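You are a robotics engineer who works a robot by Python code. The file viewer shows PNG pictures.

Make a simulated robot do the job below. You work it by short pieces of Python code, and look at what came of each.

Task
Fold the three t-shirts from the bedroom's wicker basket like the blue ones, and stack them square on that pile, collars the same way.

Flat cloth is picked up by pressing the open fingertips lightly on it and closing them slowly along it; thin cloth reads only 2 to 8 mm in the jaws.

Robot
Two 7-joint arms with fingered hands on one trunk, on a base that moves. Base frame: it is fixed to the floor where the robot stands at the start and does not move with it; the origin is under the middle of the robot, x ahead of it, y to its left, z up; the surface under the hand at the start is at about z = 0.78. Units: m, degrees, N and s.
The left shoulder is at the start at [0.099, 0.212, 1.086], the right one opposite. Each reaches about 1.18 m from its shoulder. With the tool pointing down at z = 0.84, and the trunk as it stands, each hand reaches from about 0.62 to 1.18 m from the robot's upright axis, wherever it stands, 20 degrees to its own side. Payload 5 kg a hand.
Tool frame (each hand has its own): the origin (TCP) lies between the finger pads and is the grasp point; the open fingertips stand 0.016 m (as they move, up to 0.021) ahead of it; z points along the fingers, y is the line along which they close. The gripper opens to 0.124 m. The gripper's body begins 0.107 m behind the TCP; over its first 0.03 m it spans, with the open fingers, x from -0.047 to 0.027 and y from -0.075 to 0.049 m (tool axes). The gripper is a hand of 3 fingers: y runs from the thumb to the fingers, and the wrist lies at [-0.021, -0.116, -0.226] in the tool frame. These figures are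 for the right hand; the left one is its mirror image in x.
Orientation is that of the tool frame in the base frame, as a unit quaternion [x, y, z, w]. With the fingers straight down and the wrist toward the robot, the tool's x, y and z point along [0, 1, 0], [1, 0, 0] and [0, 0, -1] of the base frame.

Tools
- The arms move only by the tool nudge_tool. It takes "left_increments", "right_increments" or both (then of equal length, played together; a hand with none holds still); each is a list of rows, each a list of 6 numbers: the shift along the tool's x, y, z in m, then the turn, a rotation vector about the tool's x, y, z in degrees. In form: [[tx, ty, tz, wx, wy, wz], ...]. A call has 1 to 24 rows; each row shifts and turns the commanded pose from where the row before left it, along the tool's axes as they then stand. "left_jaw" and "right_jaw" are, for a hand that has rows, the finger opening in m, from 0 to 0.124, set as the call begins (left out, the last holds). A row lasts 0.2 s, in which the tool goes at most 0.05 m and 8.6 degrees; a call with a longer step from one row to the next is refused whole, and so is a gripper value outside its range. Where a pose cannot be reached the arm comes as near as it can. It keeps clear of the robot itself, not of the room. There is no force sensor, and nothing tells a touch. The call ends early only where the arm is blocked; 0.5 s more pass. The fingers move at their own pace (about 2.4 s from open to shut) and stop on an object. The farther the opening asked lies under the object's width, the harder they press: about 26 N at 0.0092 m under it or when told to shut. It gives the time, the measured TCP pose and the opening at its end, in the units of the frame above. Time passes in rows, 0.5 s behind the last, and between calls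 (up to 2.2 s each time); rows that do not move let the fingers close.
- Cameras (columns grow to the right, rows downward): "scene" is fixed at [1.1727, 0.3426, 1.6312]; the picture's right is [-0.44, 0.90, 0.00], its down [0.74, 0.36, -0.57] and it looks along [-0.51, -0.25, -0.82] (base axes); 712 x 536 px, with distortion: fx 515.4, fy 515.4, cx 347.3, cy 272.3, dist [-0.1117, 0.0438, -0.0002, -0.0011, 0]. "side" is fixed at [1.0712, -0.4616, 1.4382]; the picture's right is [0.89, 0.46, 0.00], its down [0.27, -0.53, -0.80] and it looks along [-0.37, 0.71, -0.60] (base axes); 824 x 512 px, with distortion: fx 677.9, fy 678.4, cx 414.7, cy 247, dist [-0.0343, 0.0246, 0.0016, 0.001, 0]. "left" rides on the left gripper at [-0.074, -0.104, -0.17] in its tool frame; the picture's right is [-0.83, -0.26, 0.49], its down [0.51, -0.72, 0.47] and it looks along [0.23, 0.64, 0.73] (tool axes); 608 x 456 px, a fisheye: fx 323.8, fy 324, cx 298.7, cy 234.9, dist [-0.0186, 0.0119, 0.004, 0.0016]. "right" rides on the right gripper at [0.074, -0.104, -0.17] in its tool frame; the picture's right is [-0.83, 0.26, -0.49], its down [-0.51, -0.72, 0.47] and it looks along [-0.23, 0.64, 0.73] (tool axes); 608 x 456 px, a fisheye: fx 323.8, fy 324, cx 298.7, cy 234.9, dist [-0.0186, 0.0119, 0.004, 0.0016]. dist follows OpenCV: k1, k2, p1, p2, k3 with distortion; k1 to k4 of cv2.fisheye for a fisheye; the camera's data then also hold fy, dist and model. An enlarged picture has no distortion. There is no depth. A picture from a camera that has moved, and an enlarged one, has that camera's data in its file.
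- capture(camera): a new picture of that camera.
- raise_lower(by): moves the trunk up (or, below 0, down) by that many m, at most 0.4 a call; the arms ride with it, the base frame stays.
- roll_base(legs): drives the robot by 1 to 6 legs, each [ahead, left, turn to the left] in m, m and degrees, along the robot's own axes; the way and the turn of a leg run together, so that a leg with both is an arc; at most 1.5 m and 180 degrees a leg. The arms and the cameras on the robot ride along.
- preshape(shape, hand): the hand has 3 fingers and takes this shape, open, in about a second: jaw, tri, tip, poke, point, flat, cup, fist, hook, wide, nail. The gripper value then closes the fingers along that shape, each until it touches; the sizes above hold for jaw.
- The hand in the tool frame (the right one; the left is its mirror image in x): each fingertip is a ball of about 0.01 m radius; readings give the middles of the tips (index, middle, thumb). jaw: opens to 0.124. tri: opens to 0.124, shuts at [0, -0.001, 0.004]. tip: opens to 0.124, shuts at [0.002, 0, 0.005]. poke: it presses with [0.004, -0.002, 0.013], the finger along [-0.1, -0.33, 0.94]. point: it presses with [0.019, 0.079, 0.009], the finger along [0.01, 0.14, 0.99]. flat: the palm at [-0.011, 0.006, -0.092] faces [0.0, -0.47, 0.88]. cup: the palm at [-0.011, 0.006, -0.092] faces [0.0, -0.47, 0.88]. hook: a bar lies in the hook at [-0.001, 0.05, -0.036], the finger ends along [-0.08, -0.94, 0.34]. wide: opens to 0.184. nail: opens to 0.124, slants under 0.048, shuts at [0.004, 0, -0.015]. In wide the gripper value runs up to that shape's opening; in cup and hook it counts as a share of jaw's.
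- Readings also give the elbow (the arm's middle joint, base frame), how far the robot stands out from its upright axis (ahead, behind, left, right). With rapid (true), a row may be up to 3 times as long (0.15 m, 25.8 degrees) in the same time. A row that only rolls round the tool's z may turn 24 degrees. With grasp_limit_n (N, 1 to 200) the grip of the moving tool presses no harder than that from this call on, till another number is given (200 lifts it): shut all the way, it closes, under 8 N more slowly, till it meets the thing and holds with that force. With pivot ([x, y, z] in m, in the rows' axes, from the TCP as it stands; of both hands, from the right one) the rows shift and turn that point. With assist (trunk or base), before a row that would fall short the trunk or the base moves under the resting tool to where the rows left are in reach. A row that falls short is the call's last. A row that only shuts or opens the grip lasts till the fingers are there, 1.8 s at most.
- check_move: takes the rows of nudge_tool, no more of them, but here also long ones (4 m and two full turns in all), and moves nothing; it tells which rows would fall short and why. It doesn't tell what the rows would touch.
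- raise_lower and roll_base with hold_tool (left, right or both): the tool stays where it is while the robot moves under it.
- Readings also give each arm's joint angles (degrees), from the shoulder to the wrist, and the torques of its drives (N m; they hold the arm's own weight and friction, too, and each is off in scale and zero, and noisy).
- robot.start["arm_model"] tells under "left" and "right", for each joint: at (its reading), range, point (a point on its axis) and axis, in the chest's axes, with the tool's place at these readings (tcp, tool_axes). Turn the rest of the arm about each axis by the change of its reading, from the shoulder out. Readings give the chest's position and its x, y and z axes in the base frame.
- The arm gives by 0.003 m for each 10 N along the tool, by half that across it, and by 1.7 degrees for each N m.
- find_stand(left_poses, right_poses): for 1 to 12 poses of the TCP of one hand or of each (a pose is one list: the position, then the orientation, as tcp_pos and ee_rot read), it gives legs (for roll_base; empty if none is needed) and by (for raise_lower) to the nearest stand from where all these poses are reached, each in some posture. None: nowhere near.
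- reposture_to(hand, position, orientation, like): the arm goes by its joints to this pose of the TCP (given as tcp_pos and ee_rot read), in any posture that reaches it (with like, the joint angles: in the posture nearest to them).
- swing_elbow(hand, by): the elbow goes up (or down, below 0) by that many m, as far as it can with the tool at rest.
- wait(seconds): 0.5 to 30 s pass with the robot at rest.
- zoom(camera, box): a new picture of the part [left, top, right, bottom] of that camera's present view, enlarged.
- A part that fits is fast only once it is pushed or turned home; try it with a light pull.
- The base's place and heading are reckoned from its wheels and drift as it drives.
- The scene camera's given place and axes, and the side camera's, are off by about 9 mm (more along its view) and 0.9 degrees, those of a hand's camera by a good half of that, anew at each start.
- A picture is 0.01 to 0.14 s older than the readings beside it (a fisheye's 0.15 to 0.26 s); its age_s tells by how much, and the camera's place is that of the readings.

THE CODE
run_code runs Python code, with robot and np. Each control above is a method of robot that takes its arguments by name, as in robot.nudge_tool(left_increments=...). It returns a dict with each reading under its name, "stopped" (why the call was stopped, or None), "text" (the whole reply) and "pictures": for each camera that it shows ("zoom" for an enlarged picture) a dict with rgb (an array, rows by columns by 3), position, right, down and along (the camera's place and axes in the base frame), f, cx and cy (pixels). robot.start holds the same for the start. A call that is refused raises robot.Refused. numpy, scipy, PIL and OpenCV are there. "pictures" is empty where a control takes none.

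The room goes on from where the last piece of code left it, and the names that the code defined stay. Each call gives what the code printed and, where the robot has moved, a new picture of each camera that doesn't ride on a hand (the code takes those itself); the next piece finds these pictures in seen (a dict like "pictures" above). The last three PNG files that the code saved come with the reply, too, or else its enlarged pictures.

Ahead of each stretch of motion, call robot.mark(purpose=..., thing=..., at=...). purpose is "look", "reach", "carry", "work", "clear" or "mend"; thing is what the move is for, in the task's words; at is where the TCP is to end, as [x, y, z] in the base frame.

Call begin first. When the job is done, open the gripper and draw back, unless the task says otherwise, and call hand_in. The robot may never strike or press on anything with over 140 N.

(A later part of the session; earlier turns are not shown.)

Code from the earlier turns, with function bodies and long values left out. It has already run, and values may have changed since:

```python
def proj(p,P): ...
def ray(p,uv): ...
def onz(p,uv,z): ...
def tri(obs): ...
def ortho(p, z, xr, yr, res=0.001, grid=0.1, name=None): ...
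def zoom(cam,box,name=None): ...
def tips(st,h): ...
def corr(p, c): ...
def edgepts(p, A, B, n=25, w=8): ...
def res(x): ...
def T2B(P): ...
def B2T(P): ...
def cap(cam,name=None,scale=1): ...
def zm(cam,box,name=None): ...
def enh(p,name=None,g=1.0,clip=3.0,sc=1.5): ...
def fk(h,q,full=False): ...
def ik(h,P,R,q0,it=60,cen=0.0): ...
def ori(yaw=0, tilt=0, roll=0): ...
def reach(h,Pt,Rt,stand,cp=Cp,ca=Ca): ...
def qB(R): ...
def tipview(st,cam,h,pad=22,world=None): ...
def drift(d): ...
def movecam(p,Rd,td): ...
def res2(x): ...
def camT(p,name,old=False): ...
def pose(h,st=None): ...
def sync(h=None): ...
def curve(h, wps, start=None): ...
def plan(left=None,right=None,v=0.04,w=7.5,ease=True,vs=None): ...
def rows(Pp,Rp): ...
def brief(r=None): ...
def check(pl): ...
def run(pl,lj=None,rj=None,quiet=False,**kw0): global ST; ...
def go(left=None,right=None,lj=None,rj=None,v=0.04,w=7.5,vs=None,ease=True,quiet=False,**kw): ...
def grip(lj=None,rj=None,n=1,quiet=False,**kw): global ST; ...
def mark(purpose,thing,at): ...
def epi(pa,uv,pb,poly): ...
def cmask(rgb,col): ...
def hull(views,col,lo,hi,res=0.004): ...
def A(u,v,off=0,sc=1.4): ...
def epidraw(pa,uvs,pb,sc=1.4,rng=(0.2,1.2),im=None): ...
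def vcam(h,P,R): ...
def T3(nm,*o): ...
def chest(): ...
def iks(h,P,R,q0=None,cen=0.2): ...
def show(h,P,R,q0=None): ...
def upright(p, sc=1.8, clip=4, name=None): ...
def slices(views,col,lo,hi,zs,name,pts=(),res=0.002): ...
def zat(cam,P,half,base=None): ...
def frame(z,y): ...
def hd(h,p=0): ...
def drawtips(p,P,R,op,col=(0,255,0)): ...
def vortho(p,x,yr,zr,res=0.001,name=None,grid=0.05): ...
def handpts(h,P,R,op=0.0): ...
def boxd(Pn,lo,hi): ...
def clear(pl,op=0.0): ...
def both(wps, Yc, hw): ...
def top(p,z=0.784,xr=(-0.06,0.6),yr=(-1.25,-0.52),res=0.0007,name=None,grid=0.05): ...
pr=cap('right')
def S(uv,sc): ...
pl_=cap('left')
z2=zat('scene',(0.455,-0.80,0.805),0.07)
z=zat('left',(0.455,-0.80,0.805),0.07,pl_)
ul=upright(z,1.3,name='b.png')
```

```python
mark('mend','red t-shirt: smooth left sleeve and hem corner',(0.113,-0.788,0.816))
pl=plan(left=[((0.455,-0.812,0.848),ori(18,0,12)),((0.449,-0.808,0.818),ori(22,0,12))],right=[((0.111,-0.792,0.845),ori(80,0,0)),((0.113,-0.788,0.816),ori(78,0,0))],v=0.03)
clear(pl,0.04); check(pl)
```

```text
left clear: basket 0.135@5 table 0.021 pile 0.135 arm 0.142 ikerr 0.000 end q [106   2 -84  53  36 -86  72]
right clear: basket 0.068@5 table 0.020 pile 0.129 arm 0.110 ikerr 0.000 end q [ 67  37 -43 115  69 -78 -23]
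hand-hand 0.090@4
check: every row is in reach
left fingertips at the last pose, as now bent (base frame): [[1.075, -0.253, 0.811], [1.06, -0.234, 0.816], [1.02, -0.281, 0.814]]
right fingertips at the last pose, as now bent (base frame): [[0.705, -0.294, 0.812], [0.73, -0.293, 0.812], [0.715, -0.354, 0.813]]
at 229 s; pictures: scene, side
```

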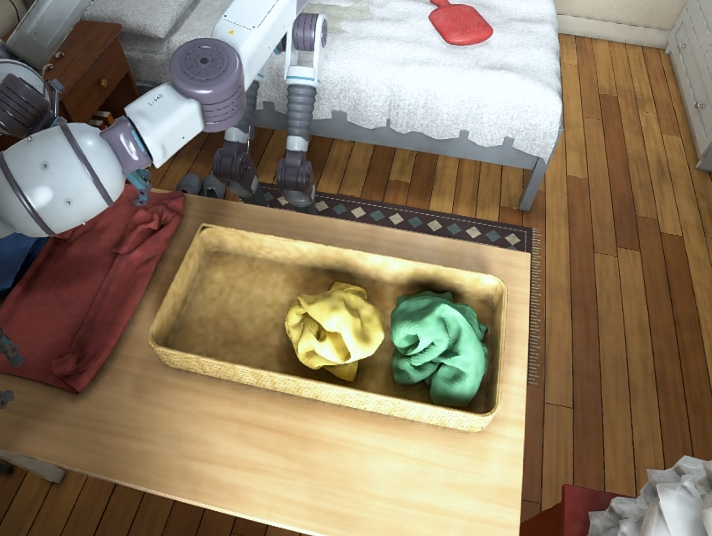

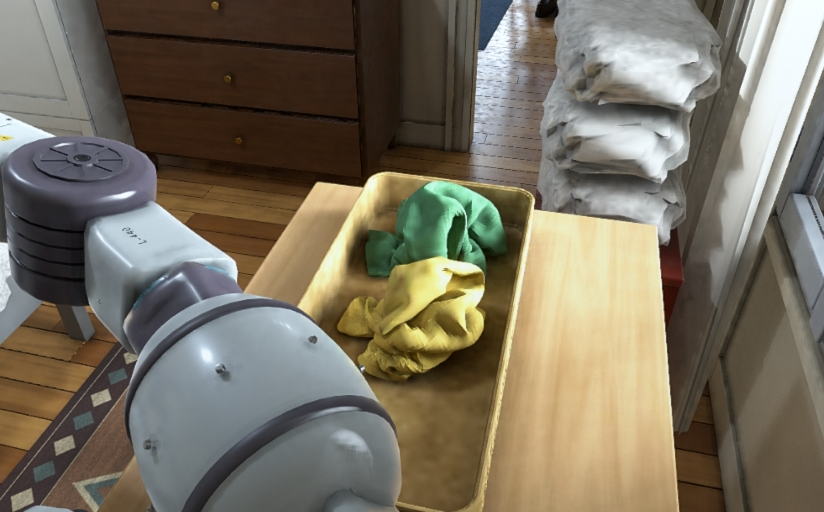

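```python
run(pl,quiet=True)
grip(lj=0.0,rj=0.0,n=4,grasp_limit_n=6,quiet=True)
pl=plan(left=[((0.462,-0.815,0.816),ori(17,0,16)),((0.476,-0.823,0.808),ori(12,0,20))],right=[((0.113,-0.805,0.838),ori(80,0,3)),((0.112,-0.84,0.84),ori(84,0,8))],v=0.02)
run(pl)
zs=zm('scene',[0,150,260,430]); top(zs,0.79,name='c.png')
z1=zat('scene',(0.10,-0.82,0.81),0.10); enh(z1,'a.png',sc=1.2)
pr=cap('right'); z=zat('right',(0.10,-0.82,0.81),0.12,pr); ur=upright(z,1.3,name='b.png')
```

```text
t=234.1 stop=None
 left p=[ 0.4738 -0.8235  0.8065] err=[-2.2 -0.5 -1.5] 0.2deg open=0.0001 q=[106  -5 -86  40  35 -79  58] el=[ 0.04 -0.61  1.09]
 right p=[ 0.1107 -0.8394  0.8418] err=[-1.3  0.6  1.8] 0.3deg open=0.0002 q=[ 69  39 -40 110  84 -84 -30] el=[-0.16 -1.24  0.92]
at 234 s; pictures: scene, side, c.png, a.png, b.png
```

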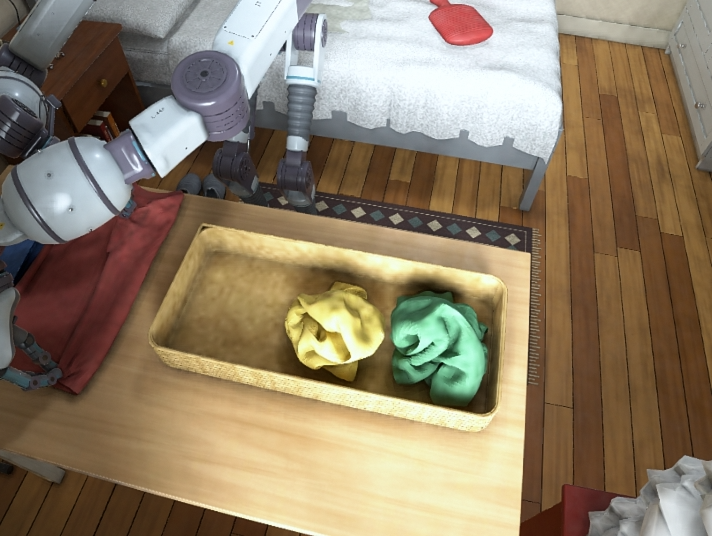

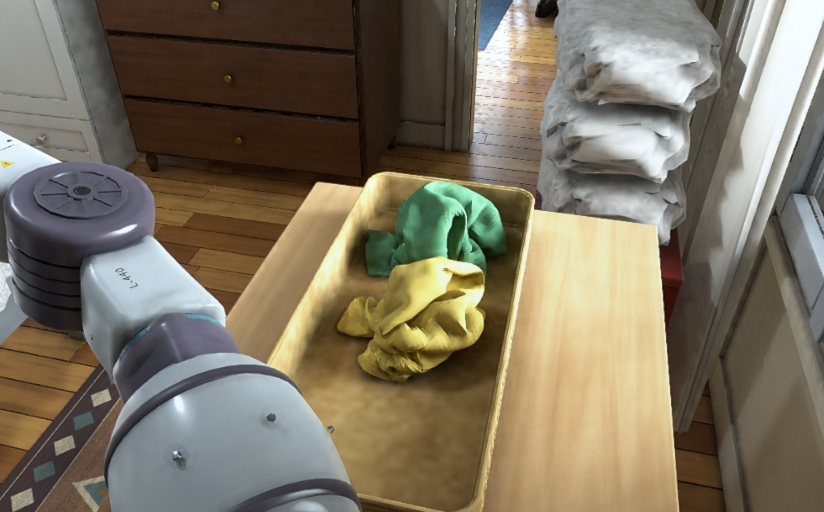

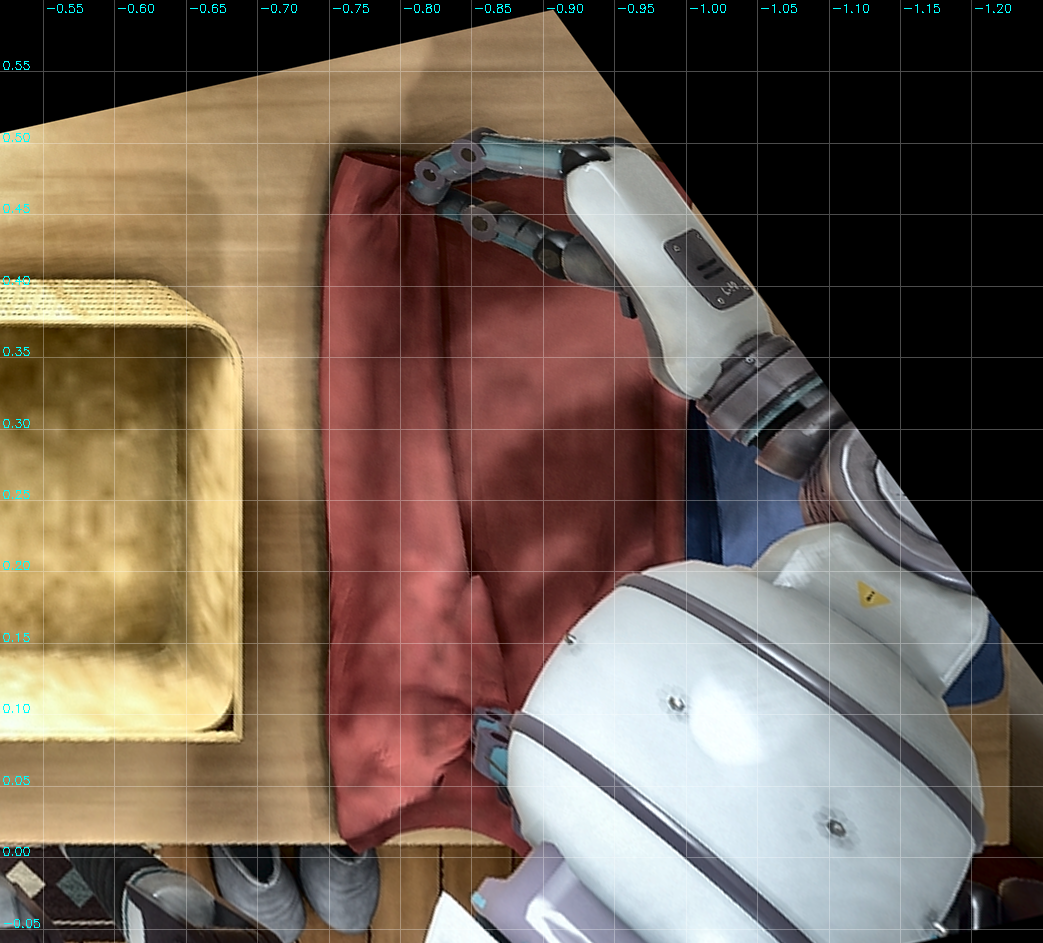

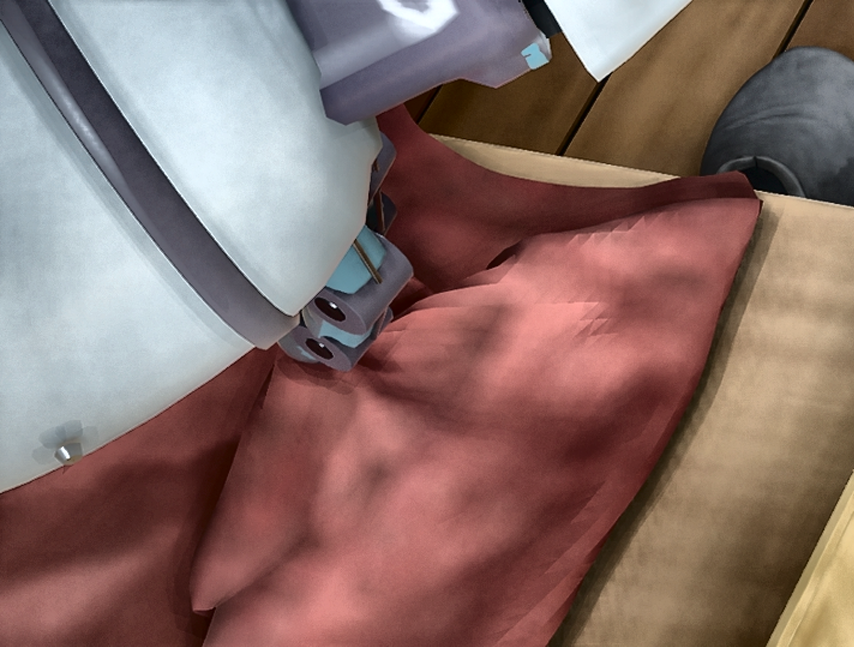

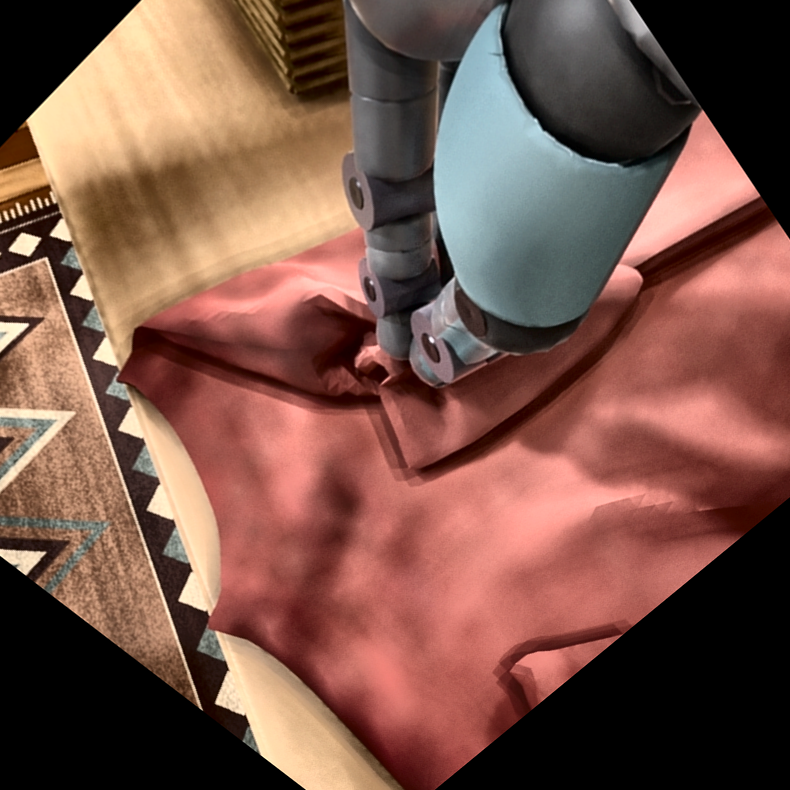

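```python
go(right=[((0.112,-0.846,0.812),ori(84,0,8))],v=0.02,quiet=True)
grip(lj=0.04,rj=0.04,n=3)
for yaw in (-60,-75,-90):
    for ti in (0,15):
        show('left',(0.475,-0.992,0.798),ori(yaw,ti,0)); 
for yaw in (50,65,80):
    show('right',(0.078,-1.02,0.798),ori(yaw,0,0))
z1=zat('scene',(0.10,-0.82,0.81),0.10); enh(z1,'a.png',sc=1.2)
z2=zat('scene',(0.46,-0.81,0.80),0.08); enh(z2,'b.png',sc=1.2)
```

```text
t=236.8 stop=None
 left p=[ 0.4739 -0.824   0.8067] err=[-2.1 -1.  -1.3] 0.4deg open=0.0398 q=[106  -5 -86  40  35 -79  58] el=[ 0.04 -0.61  1.09]
 right p=[ 0.1114 -0.845   0.813 ] err=[-0.6  1.   1. ] 0.3deg open=0.0395 q=[ 67  40 -40 109  83 -83 -33] el=[-0.17 -1.25  0.91]
left [ 0.48 -0.99  0.8 ] e=0.0175 [104 -14 -65  17  80 -52 -39] el [ 0.02 -0.69  1.09] wr [ 0.42 -0.88  1.02]
left [ 0.48 -0.99  0.8 ] e=0.0002 [ 99  -5 -66  32  89 -41 -42] el [ 0.03 -0.61  1.04] wr [ 0.41 -0.83  0.99]
left [ 0.48 -0.99  0.8 ] e=0.0401 [107 -19 -60   3  88 -58 -65] el [ 0.01 -0.73  1.12] wr [ 0.42 -0.87  1.02]
left [ 0.48 -0.99  0.8 ] e=0.0198 [105 -17 -48   3  95 -55 -78] el [ 0.02 -0.7   1.1 ] wr [ 0.43 -0.82  0.98]
left [ 0.48 -0.99  0.8 ] e=0.0652 [104 -13 -61  17  88 -65 -71] el [ 0.02 -0.68  1.09] wr [ 0.42 -0.86  1.02]
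left [ 0.48 -0.99  0.8 ] e=0.0532 [104 -15 -53   6 101 -64 -87] el [ 0.02 -0.69  1.1 ] wr [ 0.43 -0.81  0.98]
right [ 0.08 -1.02  0.8 ] e=0.0000 [ 46  66 -28 123  71 -58 -10] el [-0.33 -1.39  1.01] wr [ 0.02 -1.12  1.02]
right [ 0.08 -1.02  0.8 ] e=0.0000 [ 50  64 -30 119  83 -62 -30] el [-0.32 -1.38  1.  ] wr [ 0.05 -1.13  1.02]
right [ 0.08 -1.02  0.8 ] e=0.0000 [ 55  63 -33 115  92 -69 -47] el [-0.29 -1.38  1.  ] wr [ 0.08 -1.14  1.02]
at 237 s; pictures: scene, side, a.png, b.png
```

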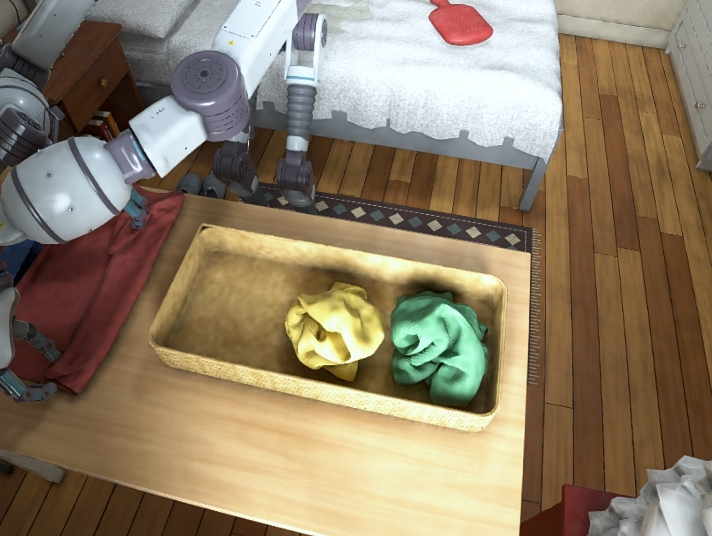

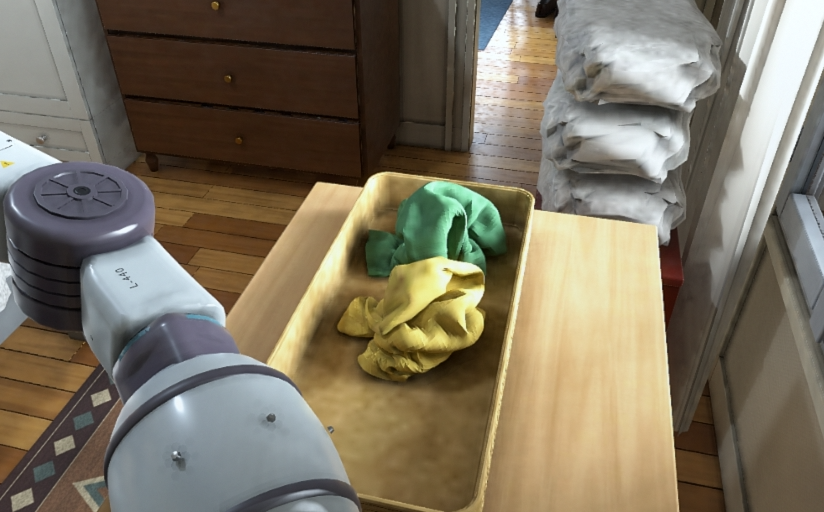

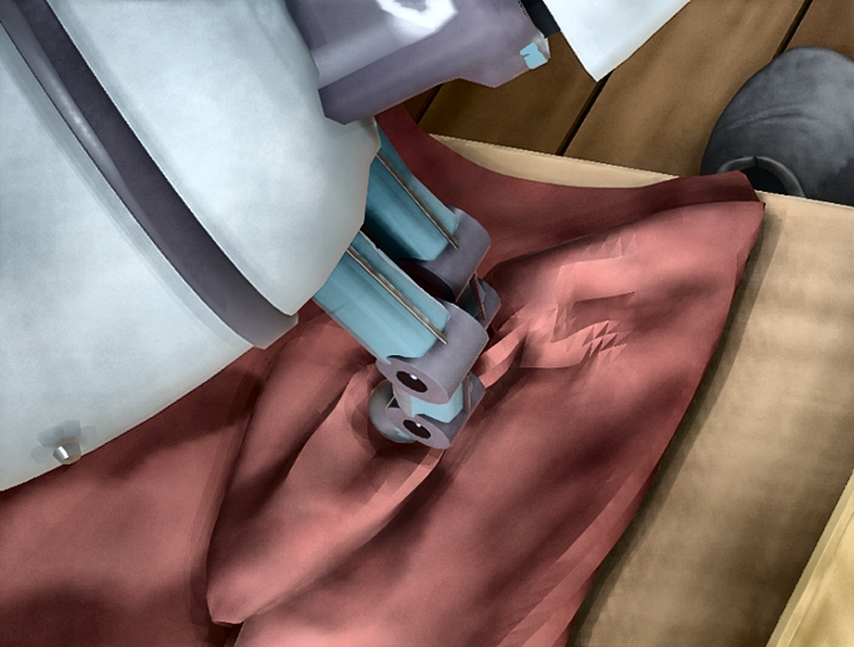

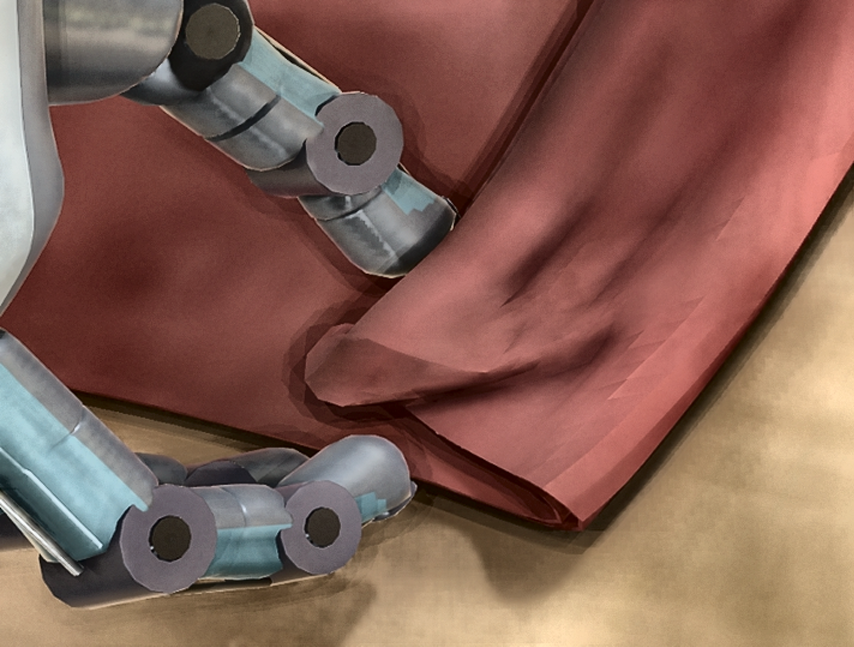

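```python
mark('reach','red t-shirt: right hem corner and sleeve',(0.078,-1.015,0.798))
pl=plan(left=[((0.478,-0.845,0.828),ori(8,0,16)),((0.478,-0.92,0.85),ori(-20,2,6)),((0.474,-0.988,0.832),ori(-42,2,3))],right=[((0.111,-0.85,0.842),ori(84,0,6)),((0.092,-0.93,0.868),ori(75,0,0)),((0.075,-1.01,0.845),ori(68,0,0))],v=0.04)
clear(pl,0.04); check(pl)
show('left',(0.475,-0.992,0.795),ori(-42,2,3)); show('left',(0.475,-0.872,0.81),ori(-95,0,20)); show('left',(0.475,-0.93,0.86),ori(-70,0,15))
```

```text
left clear: basket 0.168@0 table 0.010 pile 0.078 arm 0.152 ikerr 0.000 end q [105  -7 -74  36  64 -49   0]
right clear: basket 0.123@0 table 0.014 pile 0.018 arm 0.114 ikerr 0.000 end q [ 51  62 -25 121  85 -69 -30]
hand-hand 0.082@0
check: every row is in reach
left fingertips at the last pose, as now bent (base frame): [[1.134, -0.455, 0.828], [1.146, -0.433, 0.829], [1.085, -0.418, 0.827]]
right fingertips at the last pose, as now bent (base frame): [[0.724, -0.518, 0.841], [0.749, -0.521, 0.841], [0.724, -0.579, 0.842]]
left [ 0.48 -0.99  0.8 ] e=0.0000 [103 -10 -73  31  64 -46  -4] el [ 0.03 -0.65  1.07] wr [ 0.39 -0.9   1.02]
left [ 0.48 -0.87  0.81] e=0.0001 [102   4 -70  39  93 -56 -78] el [ 0.04 -0.54  1.06] wr [ 0.43 -0.75  1.03]
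left [ 0.48 -0.93  0.86] e=0.0001 [106   1 -73  44  76 -52 -36] el [ 0.05 -0.57  1.09] wr [ 0.4  -0.83  1.08]
at 237 s; pictures: scene, side
```

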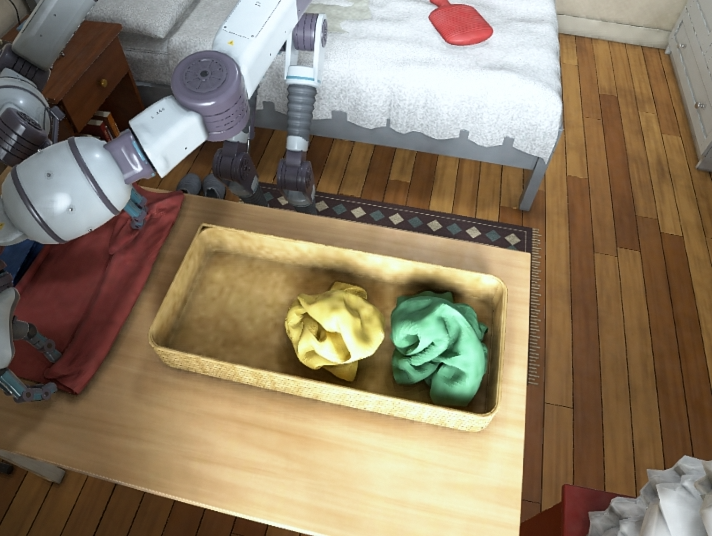

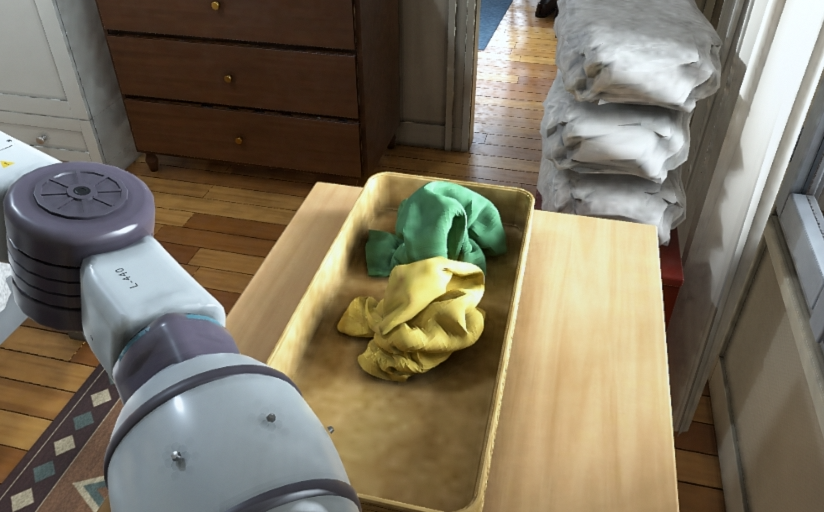

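```python
run(pl)
pr=cap('right'); top(pr,0.787,xr=(-0.05,0.35),yr=(-1.15,-0.7),res=0.0005,name='a.png'); ur=upright(pr,1.6,name='b.png')
zs=zm('scene',[0,150,260,430]); top(zs,0.79,name='c.png')
pl_=cap('left')
```

```text
t=239.3 stop=None
 left p=[ 0.4717 -0.9882  0.8325] err=[-2.3 -0.2  0.5] 0.2deg open=0.0398 q=[107  -6 -82  37  70 -46   2] el=[ 0.05 -0.62  1.1 ]
 right p=[ 0.0738 -1.0108  0.847 ] err=[-1.2 -0.8  2. ] 0.4deg open=0.0395 q=[ 51  62 -25 121  85 -69 -30] el=[-0.31 -1.38  0.99]
at 239 s; pictures: scene, side, a.png, b.png, c.png
```

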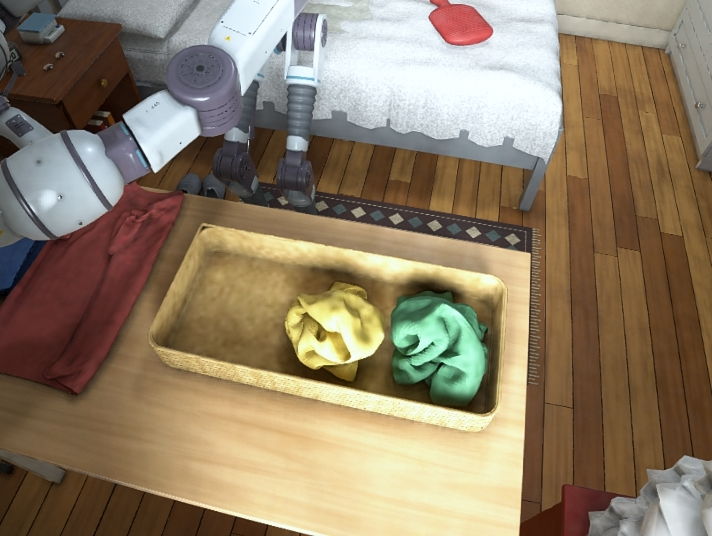

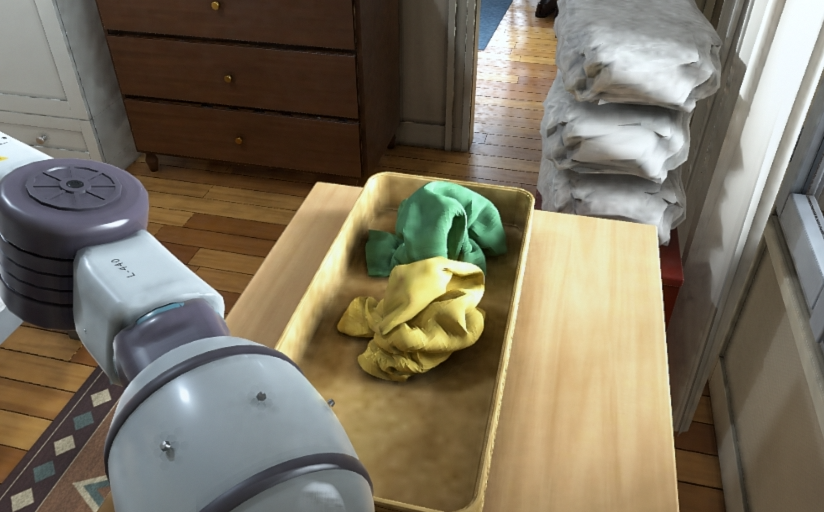

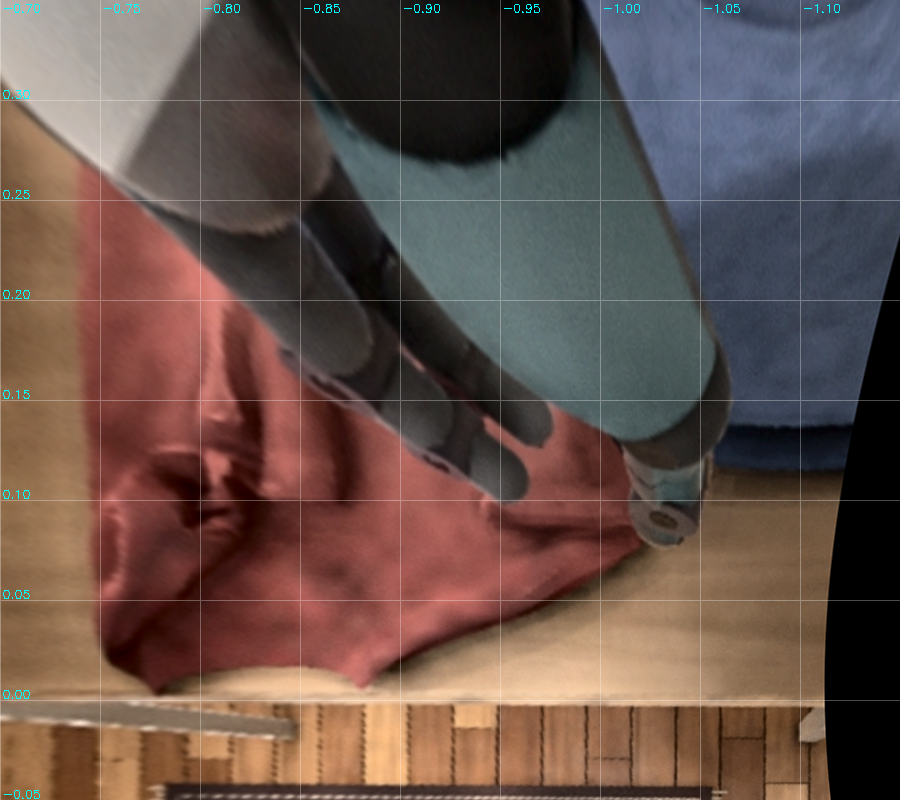

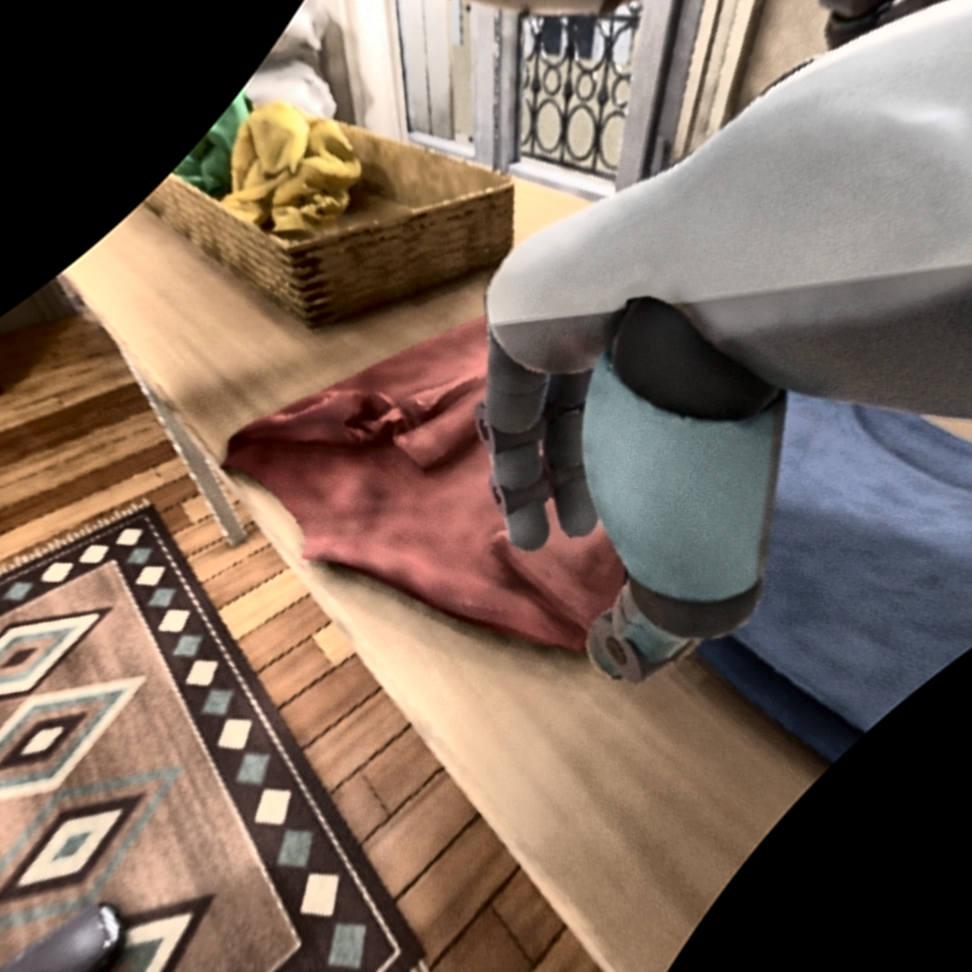

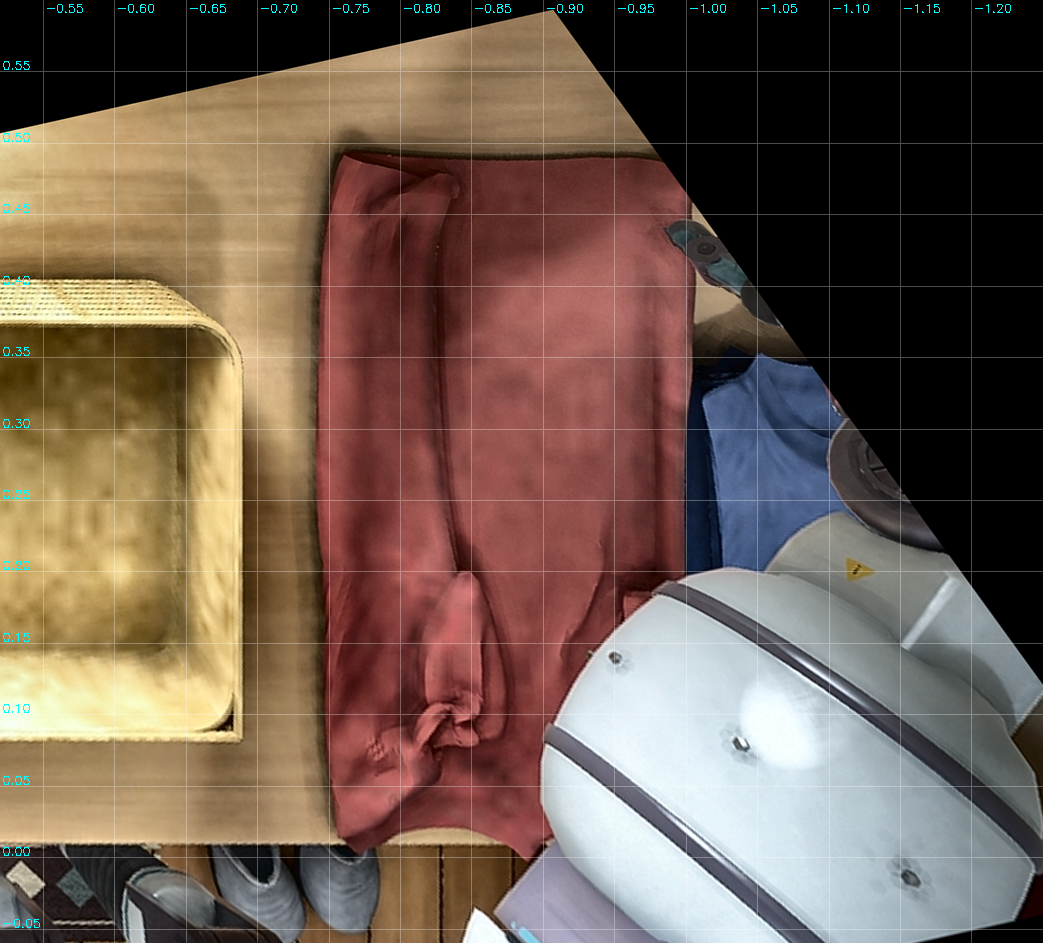

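```python
top(pl_,0.784,xr=(0.35,0.62),yr=(-1.15,-0.8),res=0.0004,name='a.png')
z=zat('right',(0.08,-1.0,0.79),0.07,pr); upright(z,1.3,name='b.png')
```

```text
at 239 s; pictures: a.png, b.png
```

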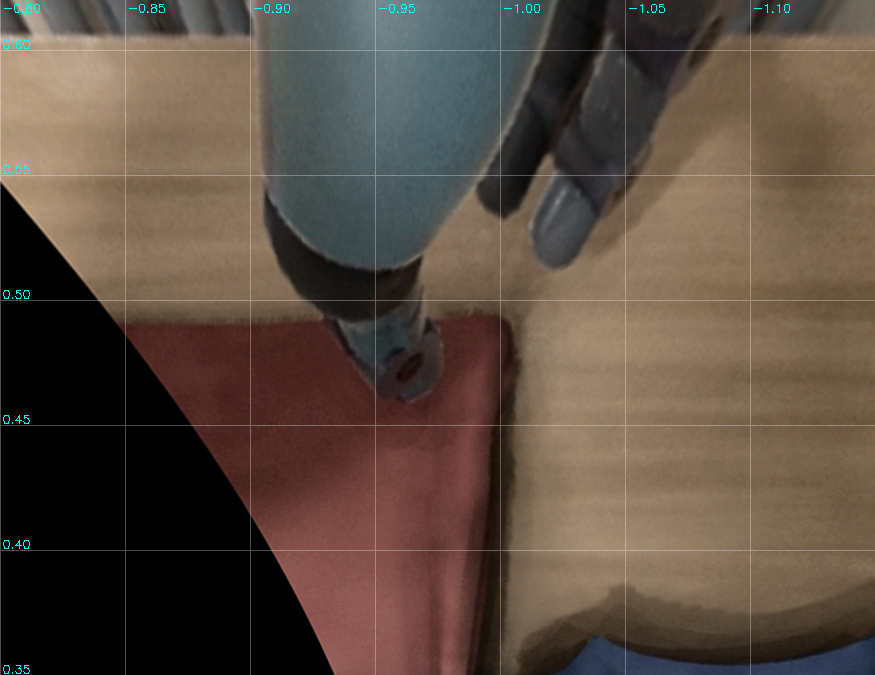

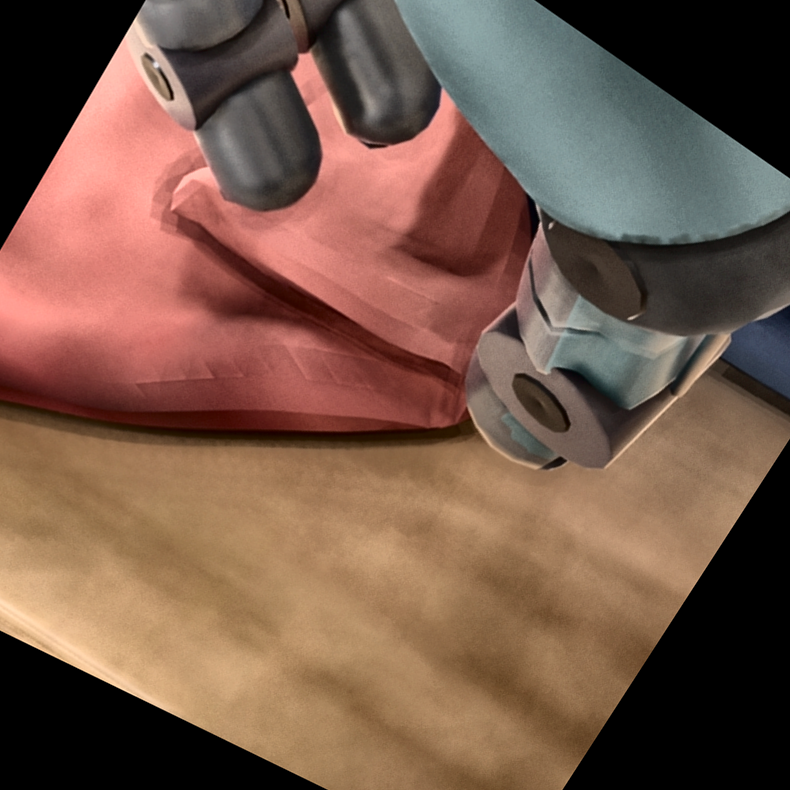

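```python
pl=plan(left=[((0.481,-0.991,0.7955),ori(-44,1,2))],right=[((0.085,-1.014,0.7965),ori(76,0,0))],v=0.02)
run(pl,rj=0.03)
pl=plan(left=[((0.474,-0.984,0.7955),ori(-44,1,2))],right=[((0.085,-1.009,0.7965),ori(76,0,0))],v=0.0025,ease=False)
print(len(pl['left'][0])-1)
run(pl,lj=0.0,rj=0.0,grasp_limit_n=8)
mark('work','red t-shirt: fold right side over',(0.085,-0.855,0.815))
pl=plan(left=[((0.475,-0.977,0.82),ori(-48,1,5)),((0.476,-0.955,0.845),ori(-58,0,10))],right=[((0.085,-1.0,0.825),ori(77,0,2)),((0.085,-0.972,0.858),ori(80,0,6))],v=0.025)
run(pl)
pr=cap('right'); ur=upright(pr,1.6,name='a.png')
pl_=cap('left'); ul=upright(pl_,1.6,name='b.png')
```

```text
t=240.6 stop=None
 left p=[ 0.4767 -0.9909  0.7977] err=[-4.3  0.1  2.2] 0.6deg open=0.0398 q=[105 -12 -77  24  75 -45 -12] el=[ 0.03 -0.67  1.09]
 right p=[ 0.0817 -1.0137  0.7994] err=[-3.3  0.3  2.9] 0.5deg open=0.0309 q=[ 51  59 -28 115  87 -71 -42] el=[-0.3  -1.36  0.97]
4
t=241.8 stop=None
 left p=[ 0.4715 -0.9832  0.7979] err=[-2.5  0.8  2.4] 0.2deg open=0.0105 q=[104  -9 -78  30  73 -46  -7] el=[ 0.03 -0.64  1.08]
 right p=[ 0.0819 -1.0077  0.7977] err=[-3.1  1.3  1.2] 0.3deg open=0.0096 q=[ 52  59 -28 116  86 -71 -41] el=[-0.3  -1.36  0.97]
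t=243.5 stop=None
 left p=[ 0.4739 -0.9558  0.8437] err=[-2.1 -0.8 -1.3] 0.5deg open=0.0000 q=[107  -3 -80  40  76 -49 -21] el=[ 0.04 -0.6   1.1 ]
 right p=[ 0.0838 -0.9731  0.8583] err=[-1.2 -1.1  0.3] 0.3deg open=0.0001 q=[ 61  54 -30 115  91 -81 -36] el=[-0.24 -1.34  0.97]
at 245 s; pictures: scene, side, a.png, b.png
```

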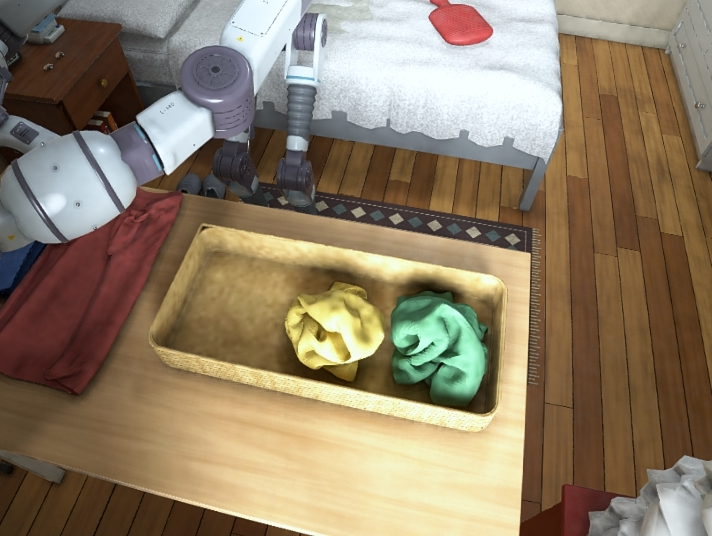

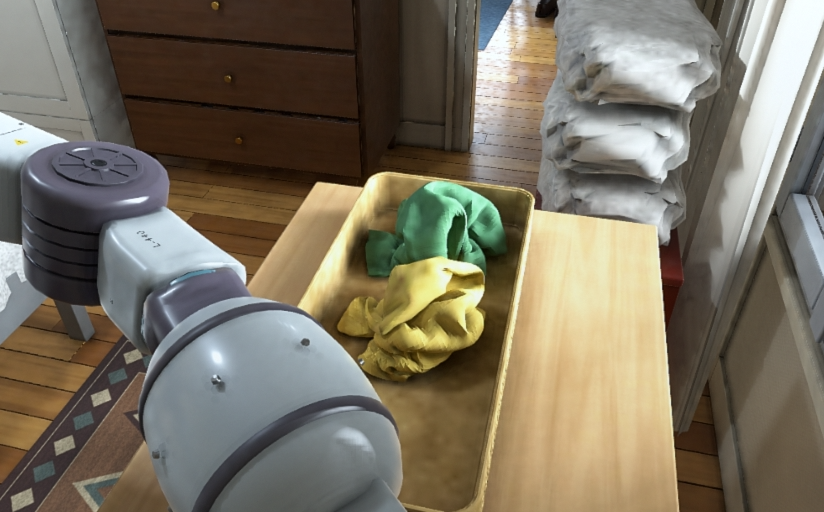

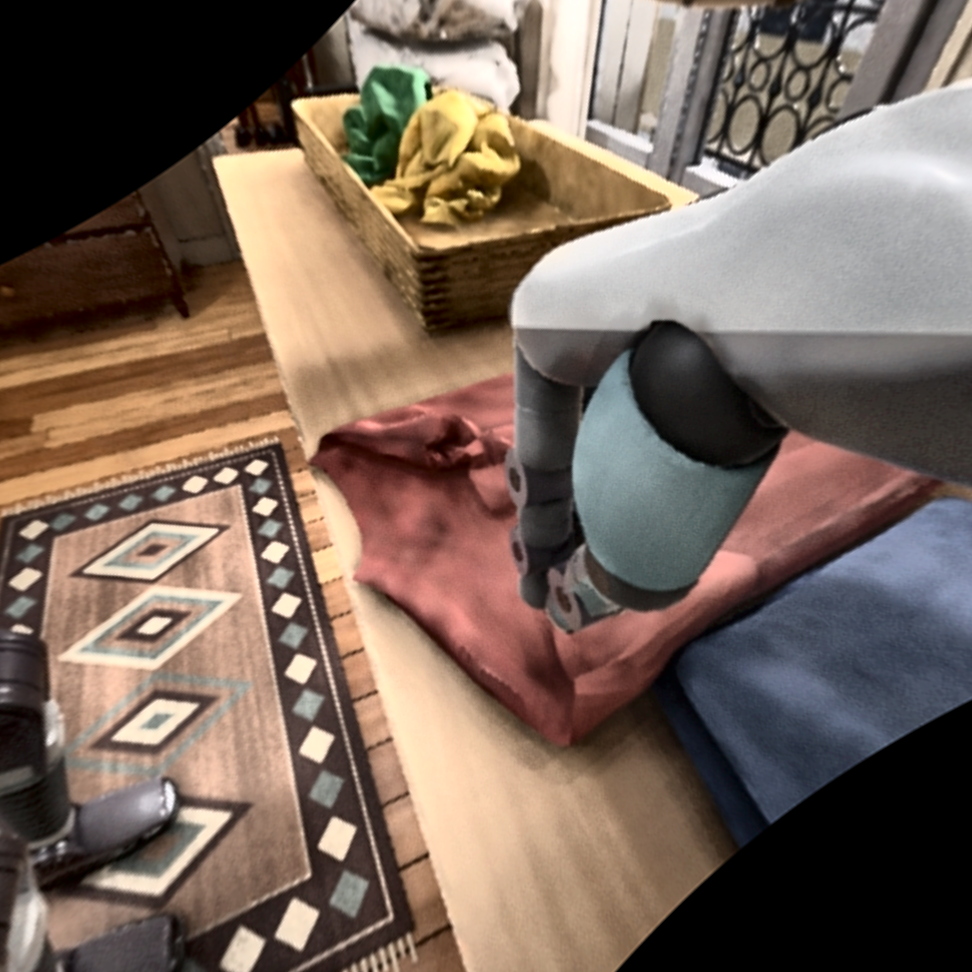

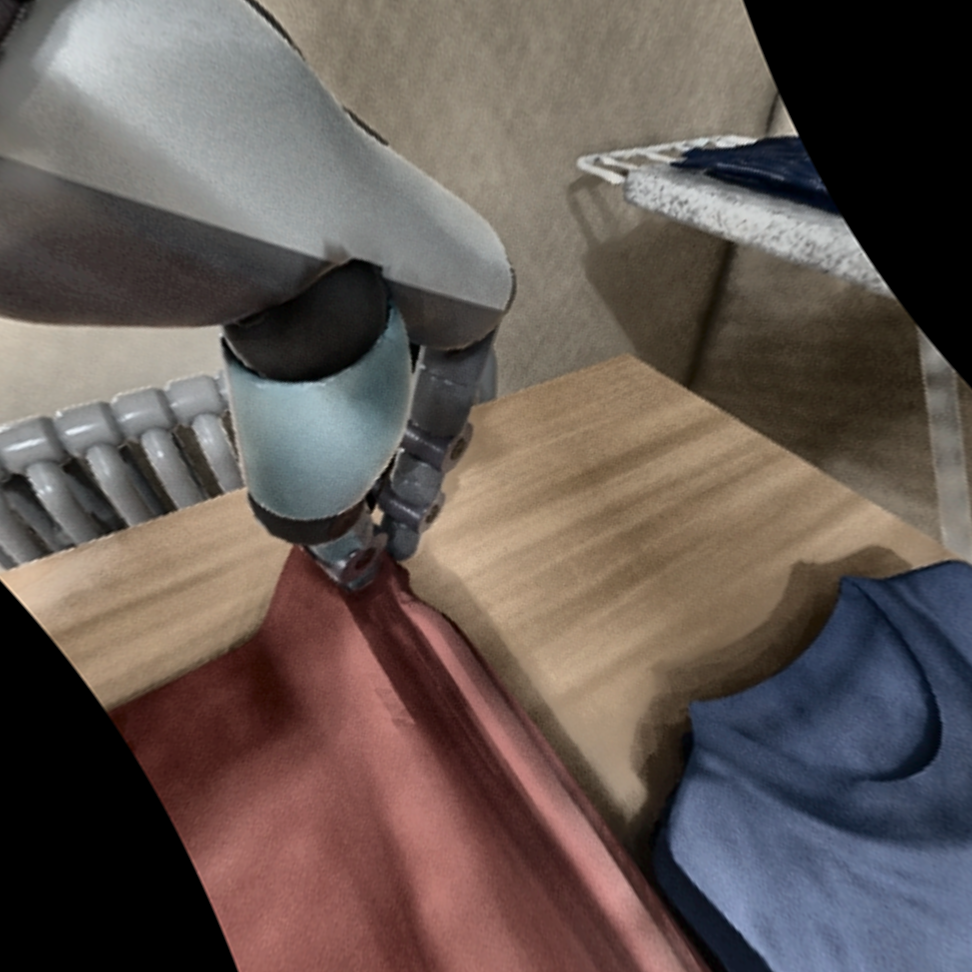

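```python
z=zat('right',(0.085,-0.985,0.82),0.08,pr); u2=upright(z,1.3,name='a.png')
print(onz(ur,(568,742),0.783),onz(ur,(568,742),0.80),onz(ur,(568,742),0.82),pr['position'])
top(pr,0.787,xr=(-0.05,0.35),yr=(-1.15,-0.7),res=0.0005,name='b.png')
```

```text
[[ 0.07348158 -1.00938716  0.783     ]] [[ 0.06909059 -1.01295425  0.8       ]] [[ 0.06392472 -1.01715083  0.82      ]] [ 0.0078734  -1.06268503  1.03700637]
at 247 s; pictures: a.png, b.png
```

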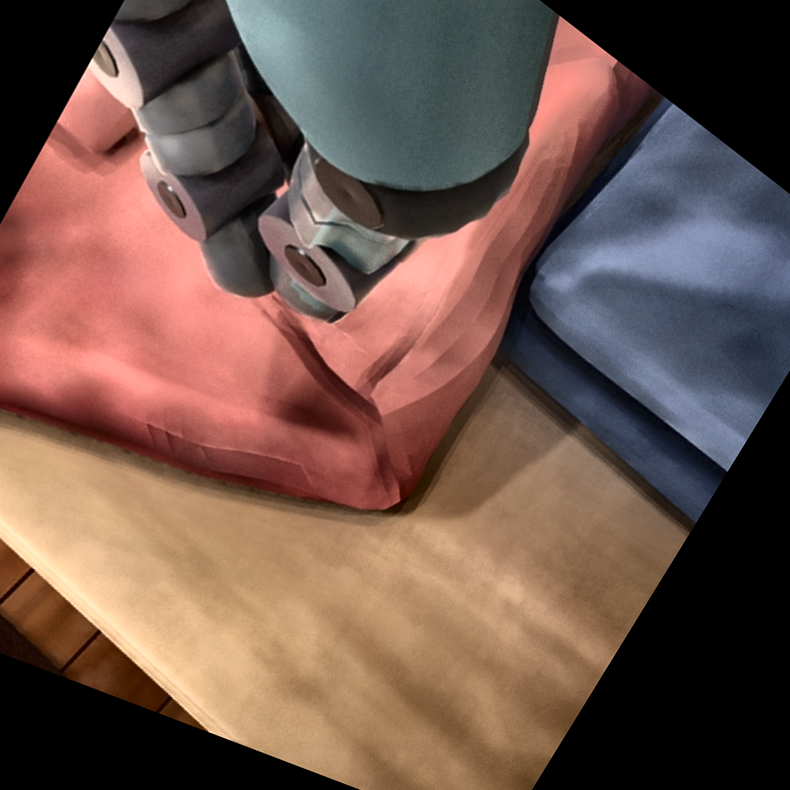

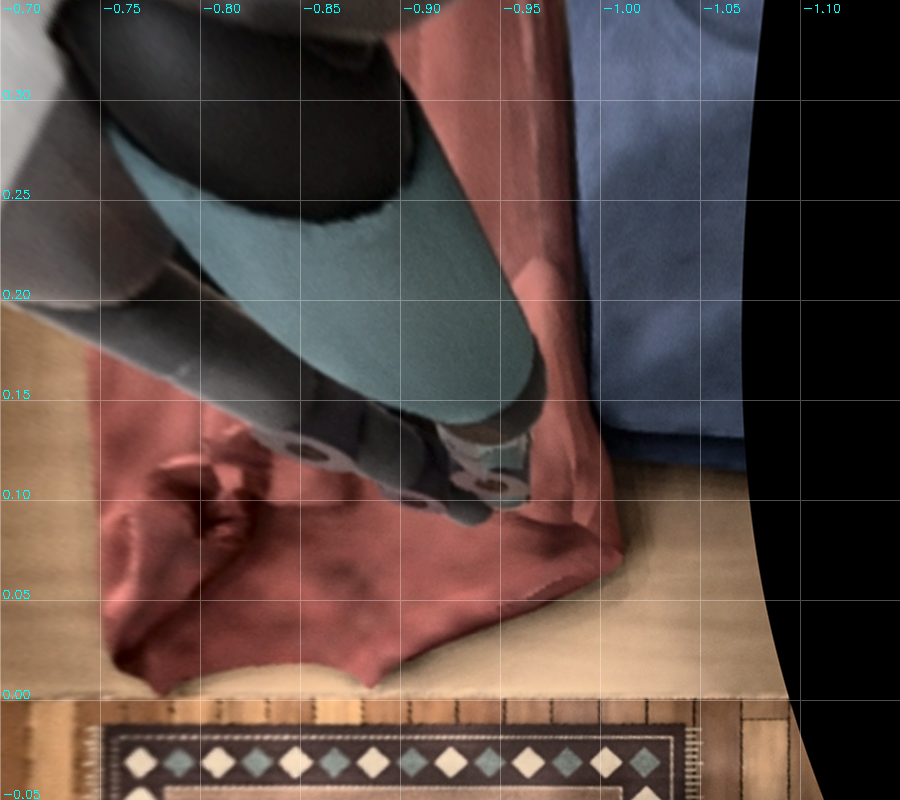

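```python
mark('mend','red t-shirt: pinch the right sleeve again',(0.084,-1.003,0.797))
go(right=[((0.085,-0.998,0.83),ori(78,0,1)),((0.085,-1.004,0.796),ori(78,0,0))],rj=0.036,v=0.018)
grip(rj=0.0,n=5,grasp_limit_n=9)
pr=cap('right'); z=zat('right',(0.085,-1.0,0.80),0.06,pr); u2=upright(z,1.3,name='a.png')
```

```text
t=248.9 stop=None
 left p=[ 0.4738 -0.9539  0.845 ] err=[-2.2  1.1  0. ] 0.4deg open=0.0000 q=[107  -3 -80  40  76 -49 -21] el=[ 0.04 -0.6   1.1 ]
 right p=[ 0.0833 -1.0042  0.7985] err=[-1.7 -0.2  2.5] 0.3deg open=0.0351 q=[ 52  58 -28 115  87 -72 -43] el=[-0.29 -1.36  0.96]
t=251.0 stop=None
 left p=[ 0.4737 -0.9539  0.8449] err=[-2.3  1.1 -0.1] 0.4deg open=0.0000 q=[107  -3 -80  40  76 -49 -21] el=[ 0.04 -0.6   1.1 ]
 right p=[ 0.0819 -1.0024  0.7999] err=[-3.1  1.6  3.9] 0.2deg open=0.0000 q=[ 52  58 -28 115  87 -72 -43] el=[-0.29 -1.36  0.96]
at 251 s; pictures: scene, side, a.png
```

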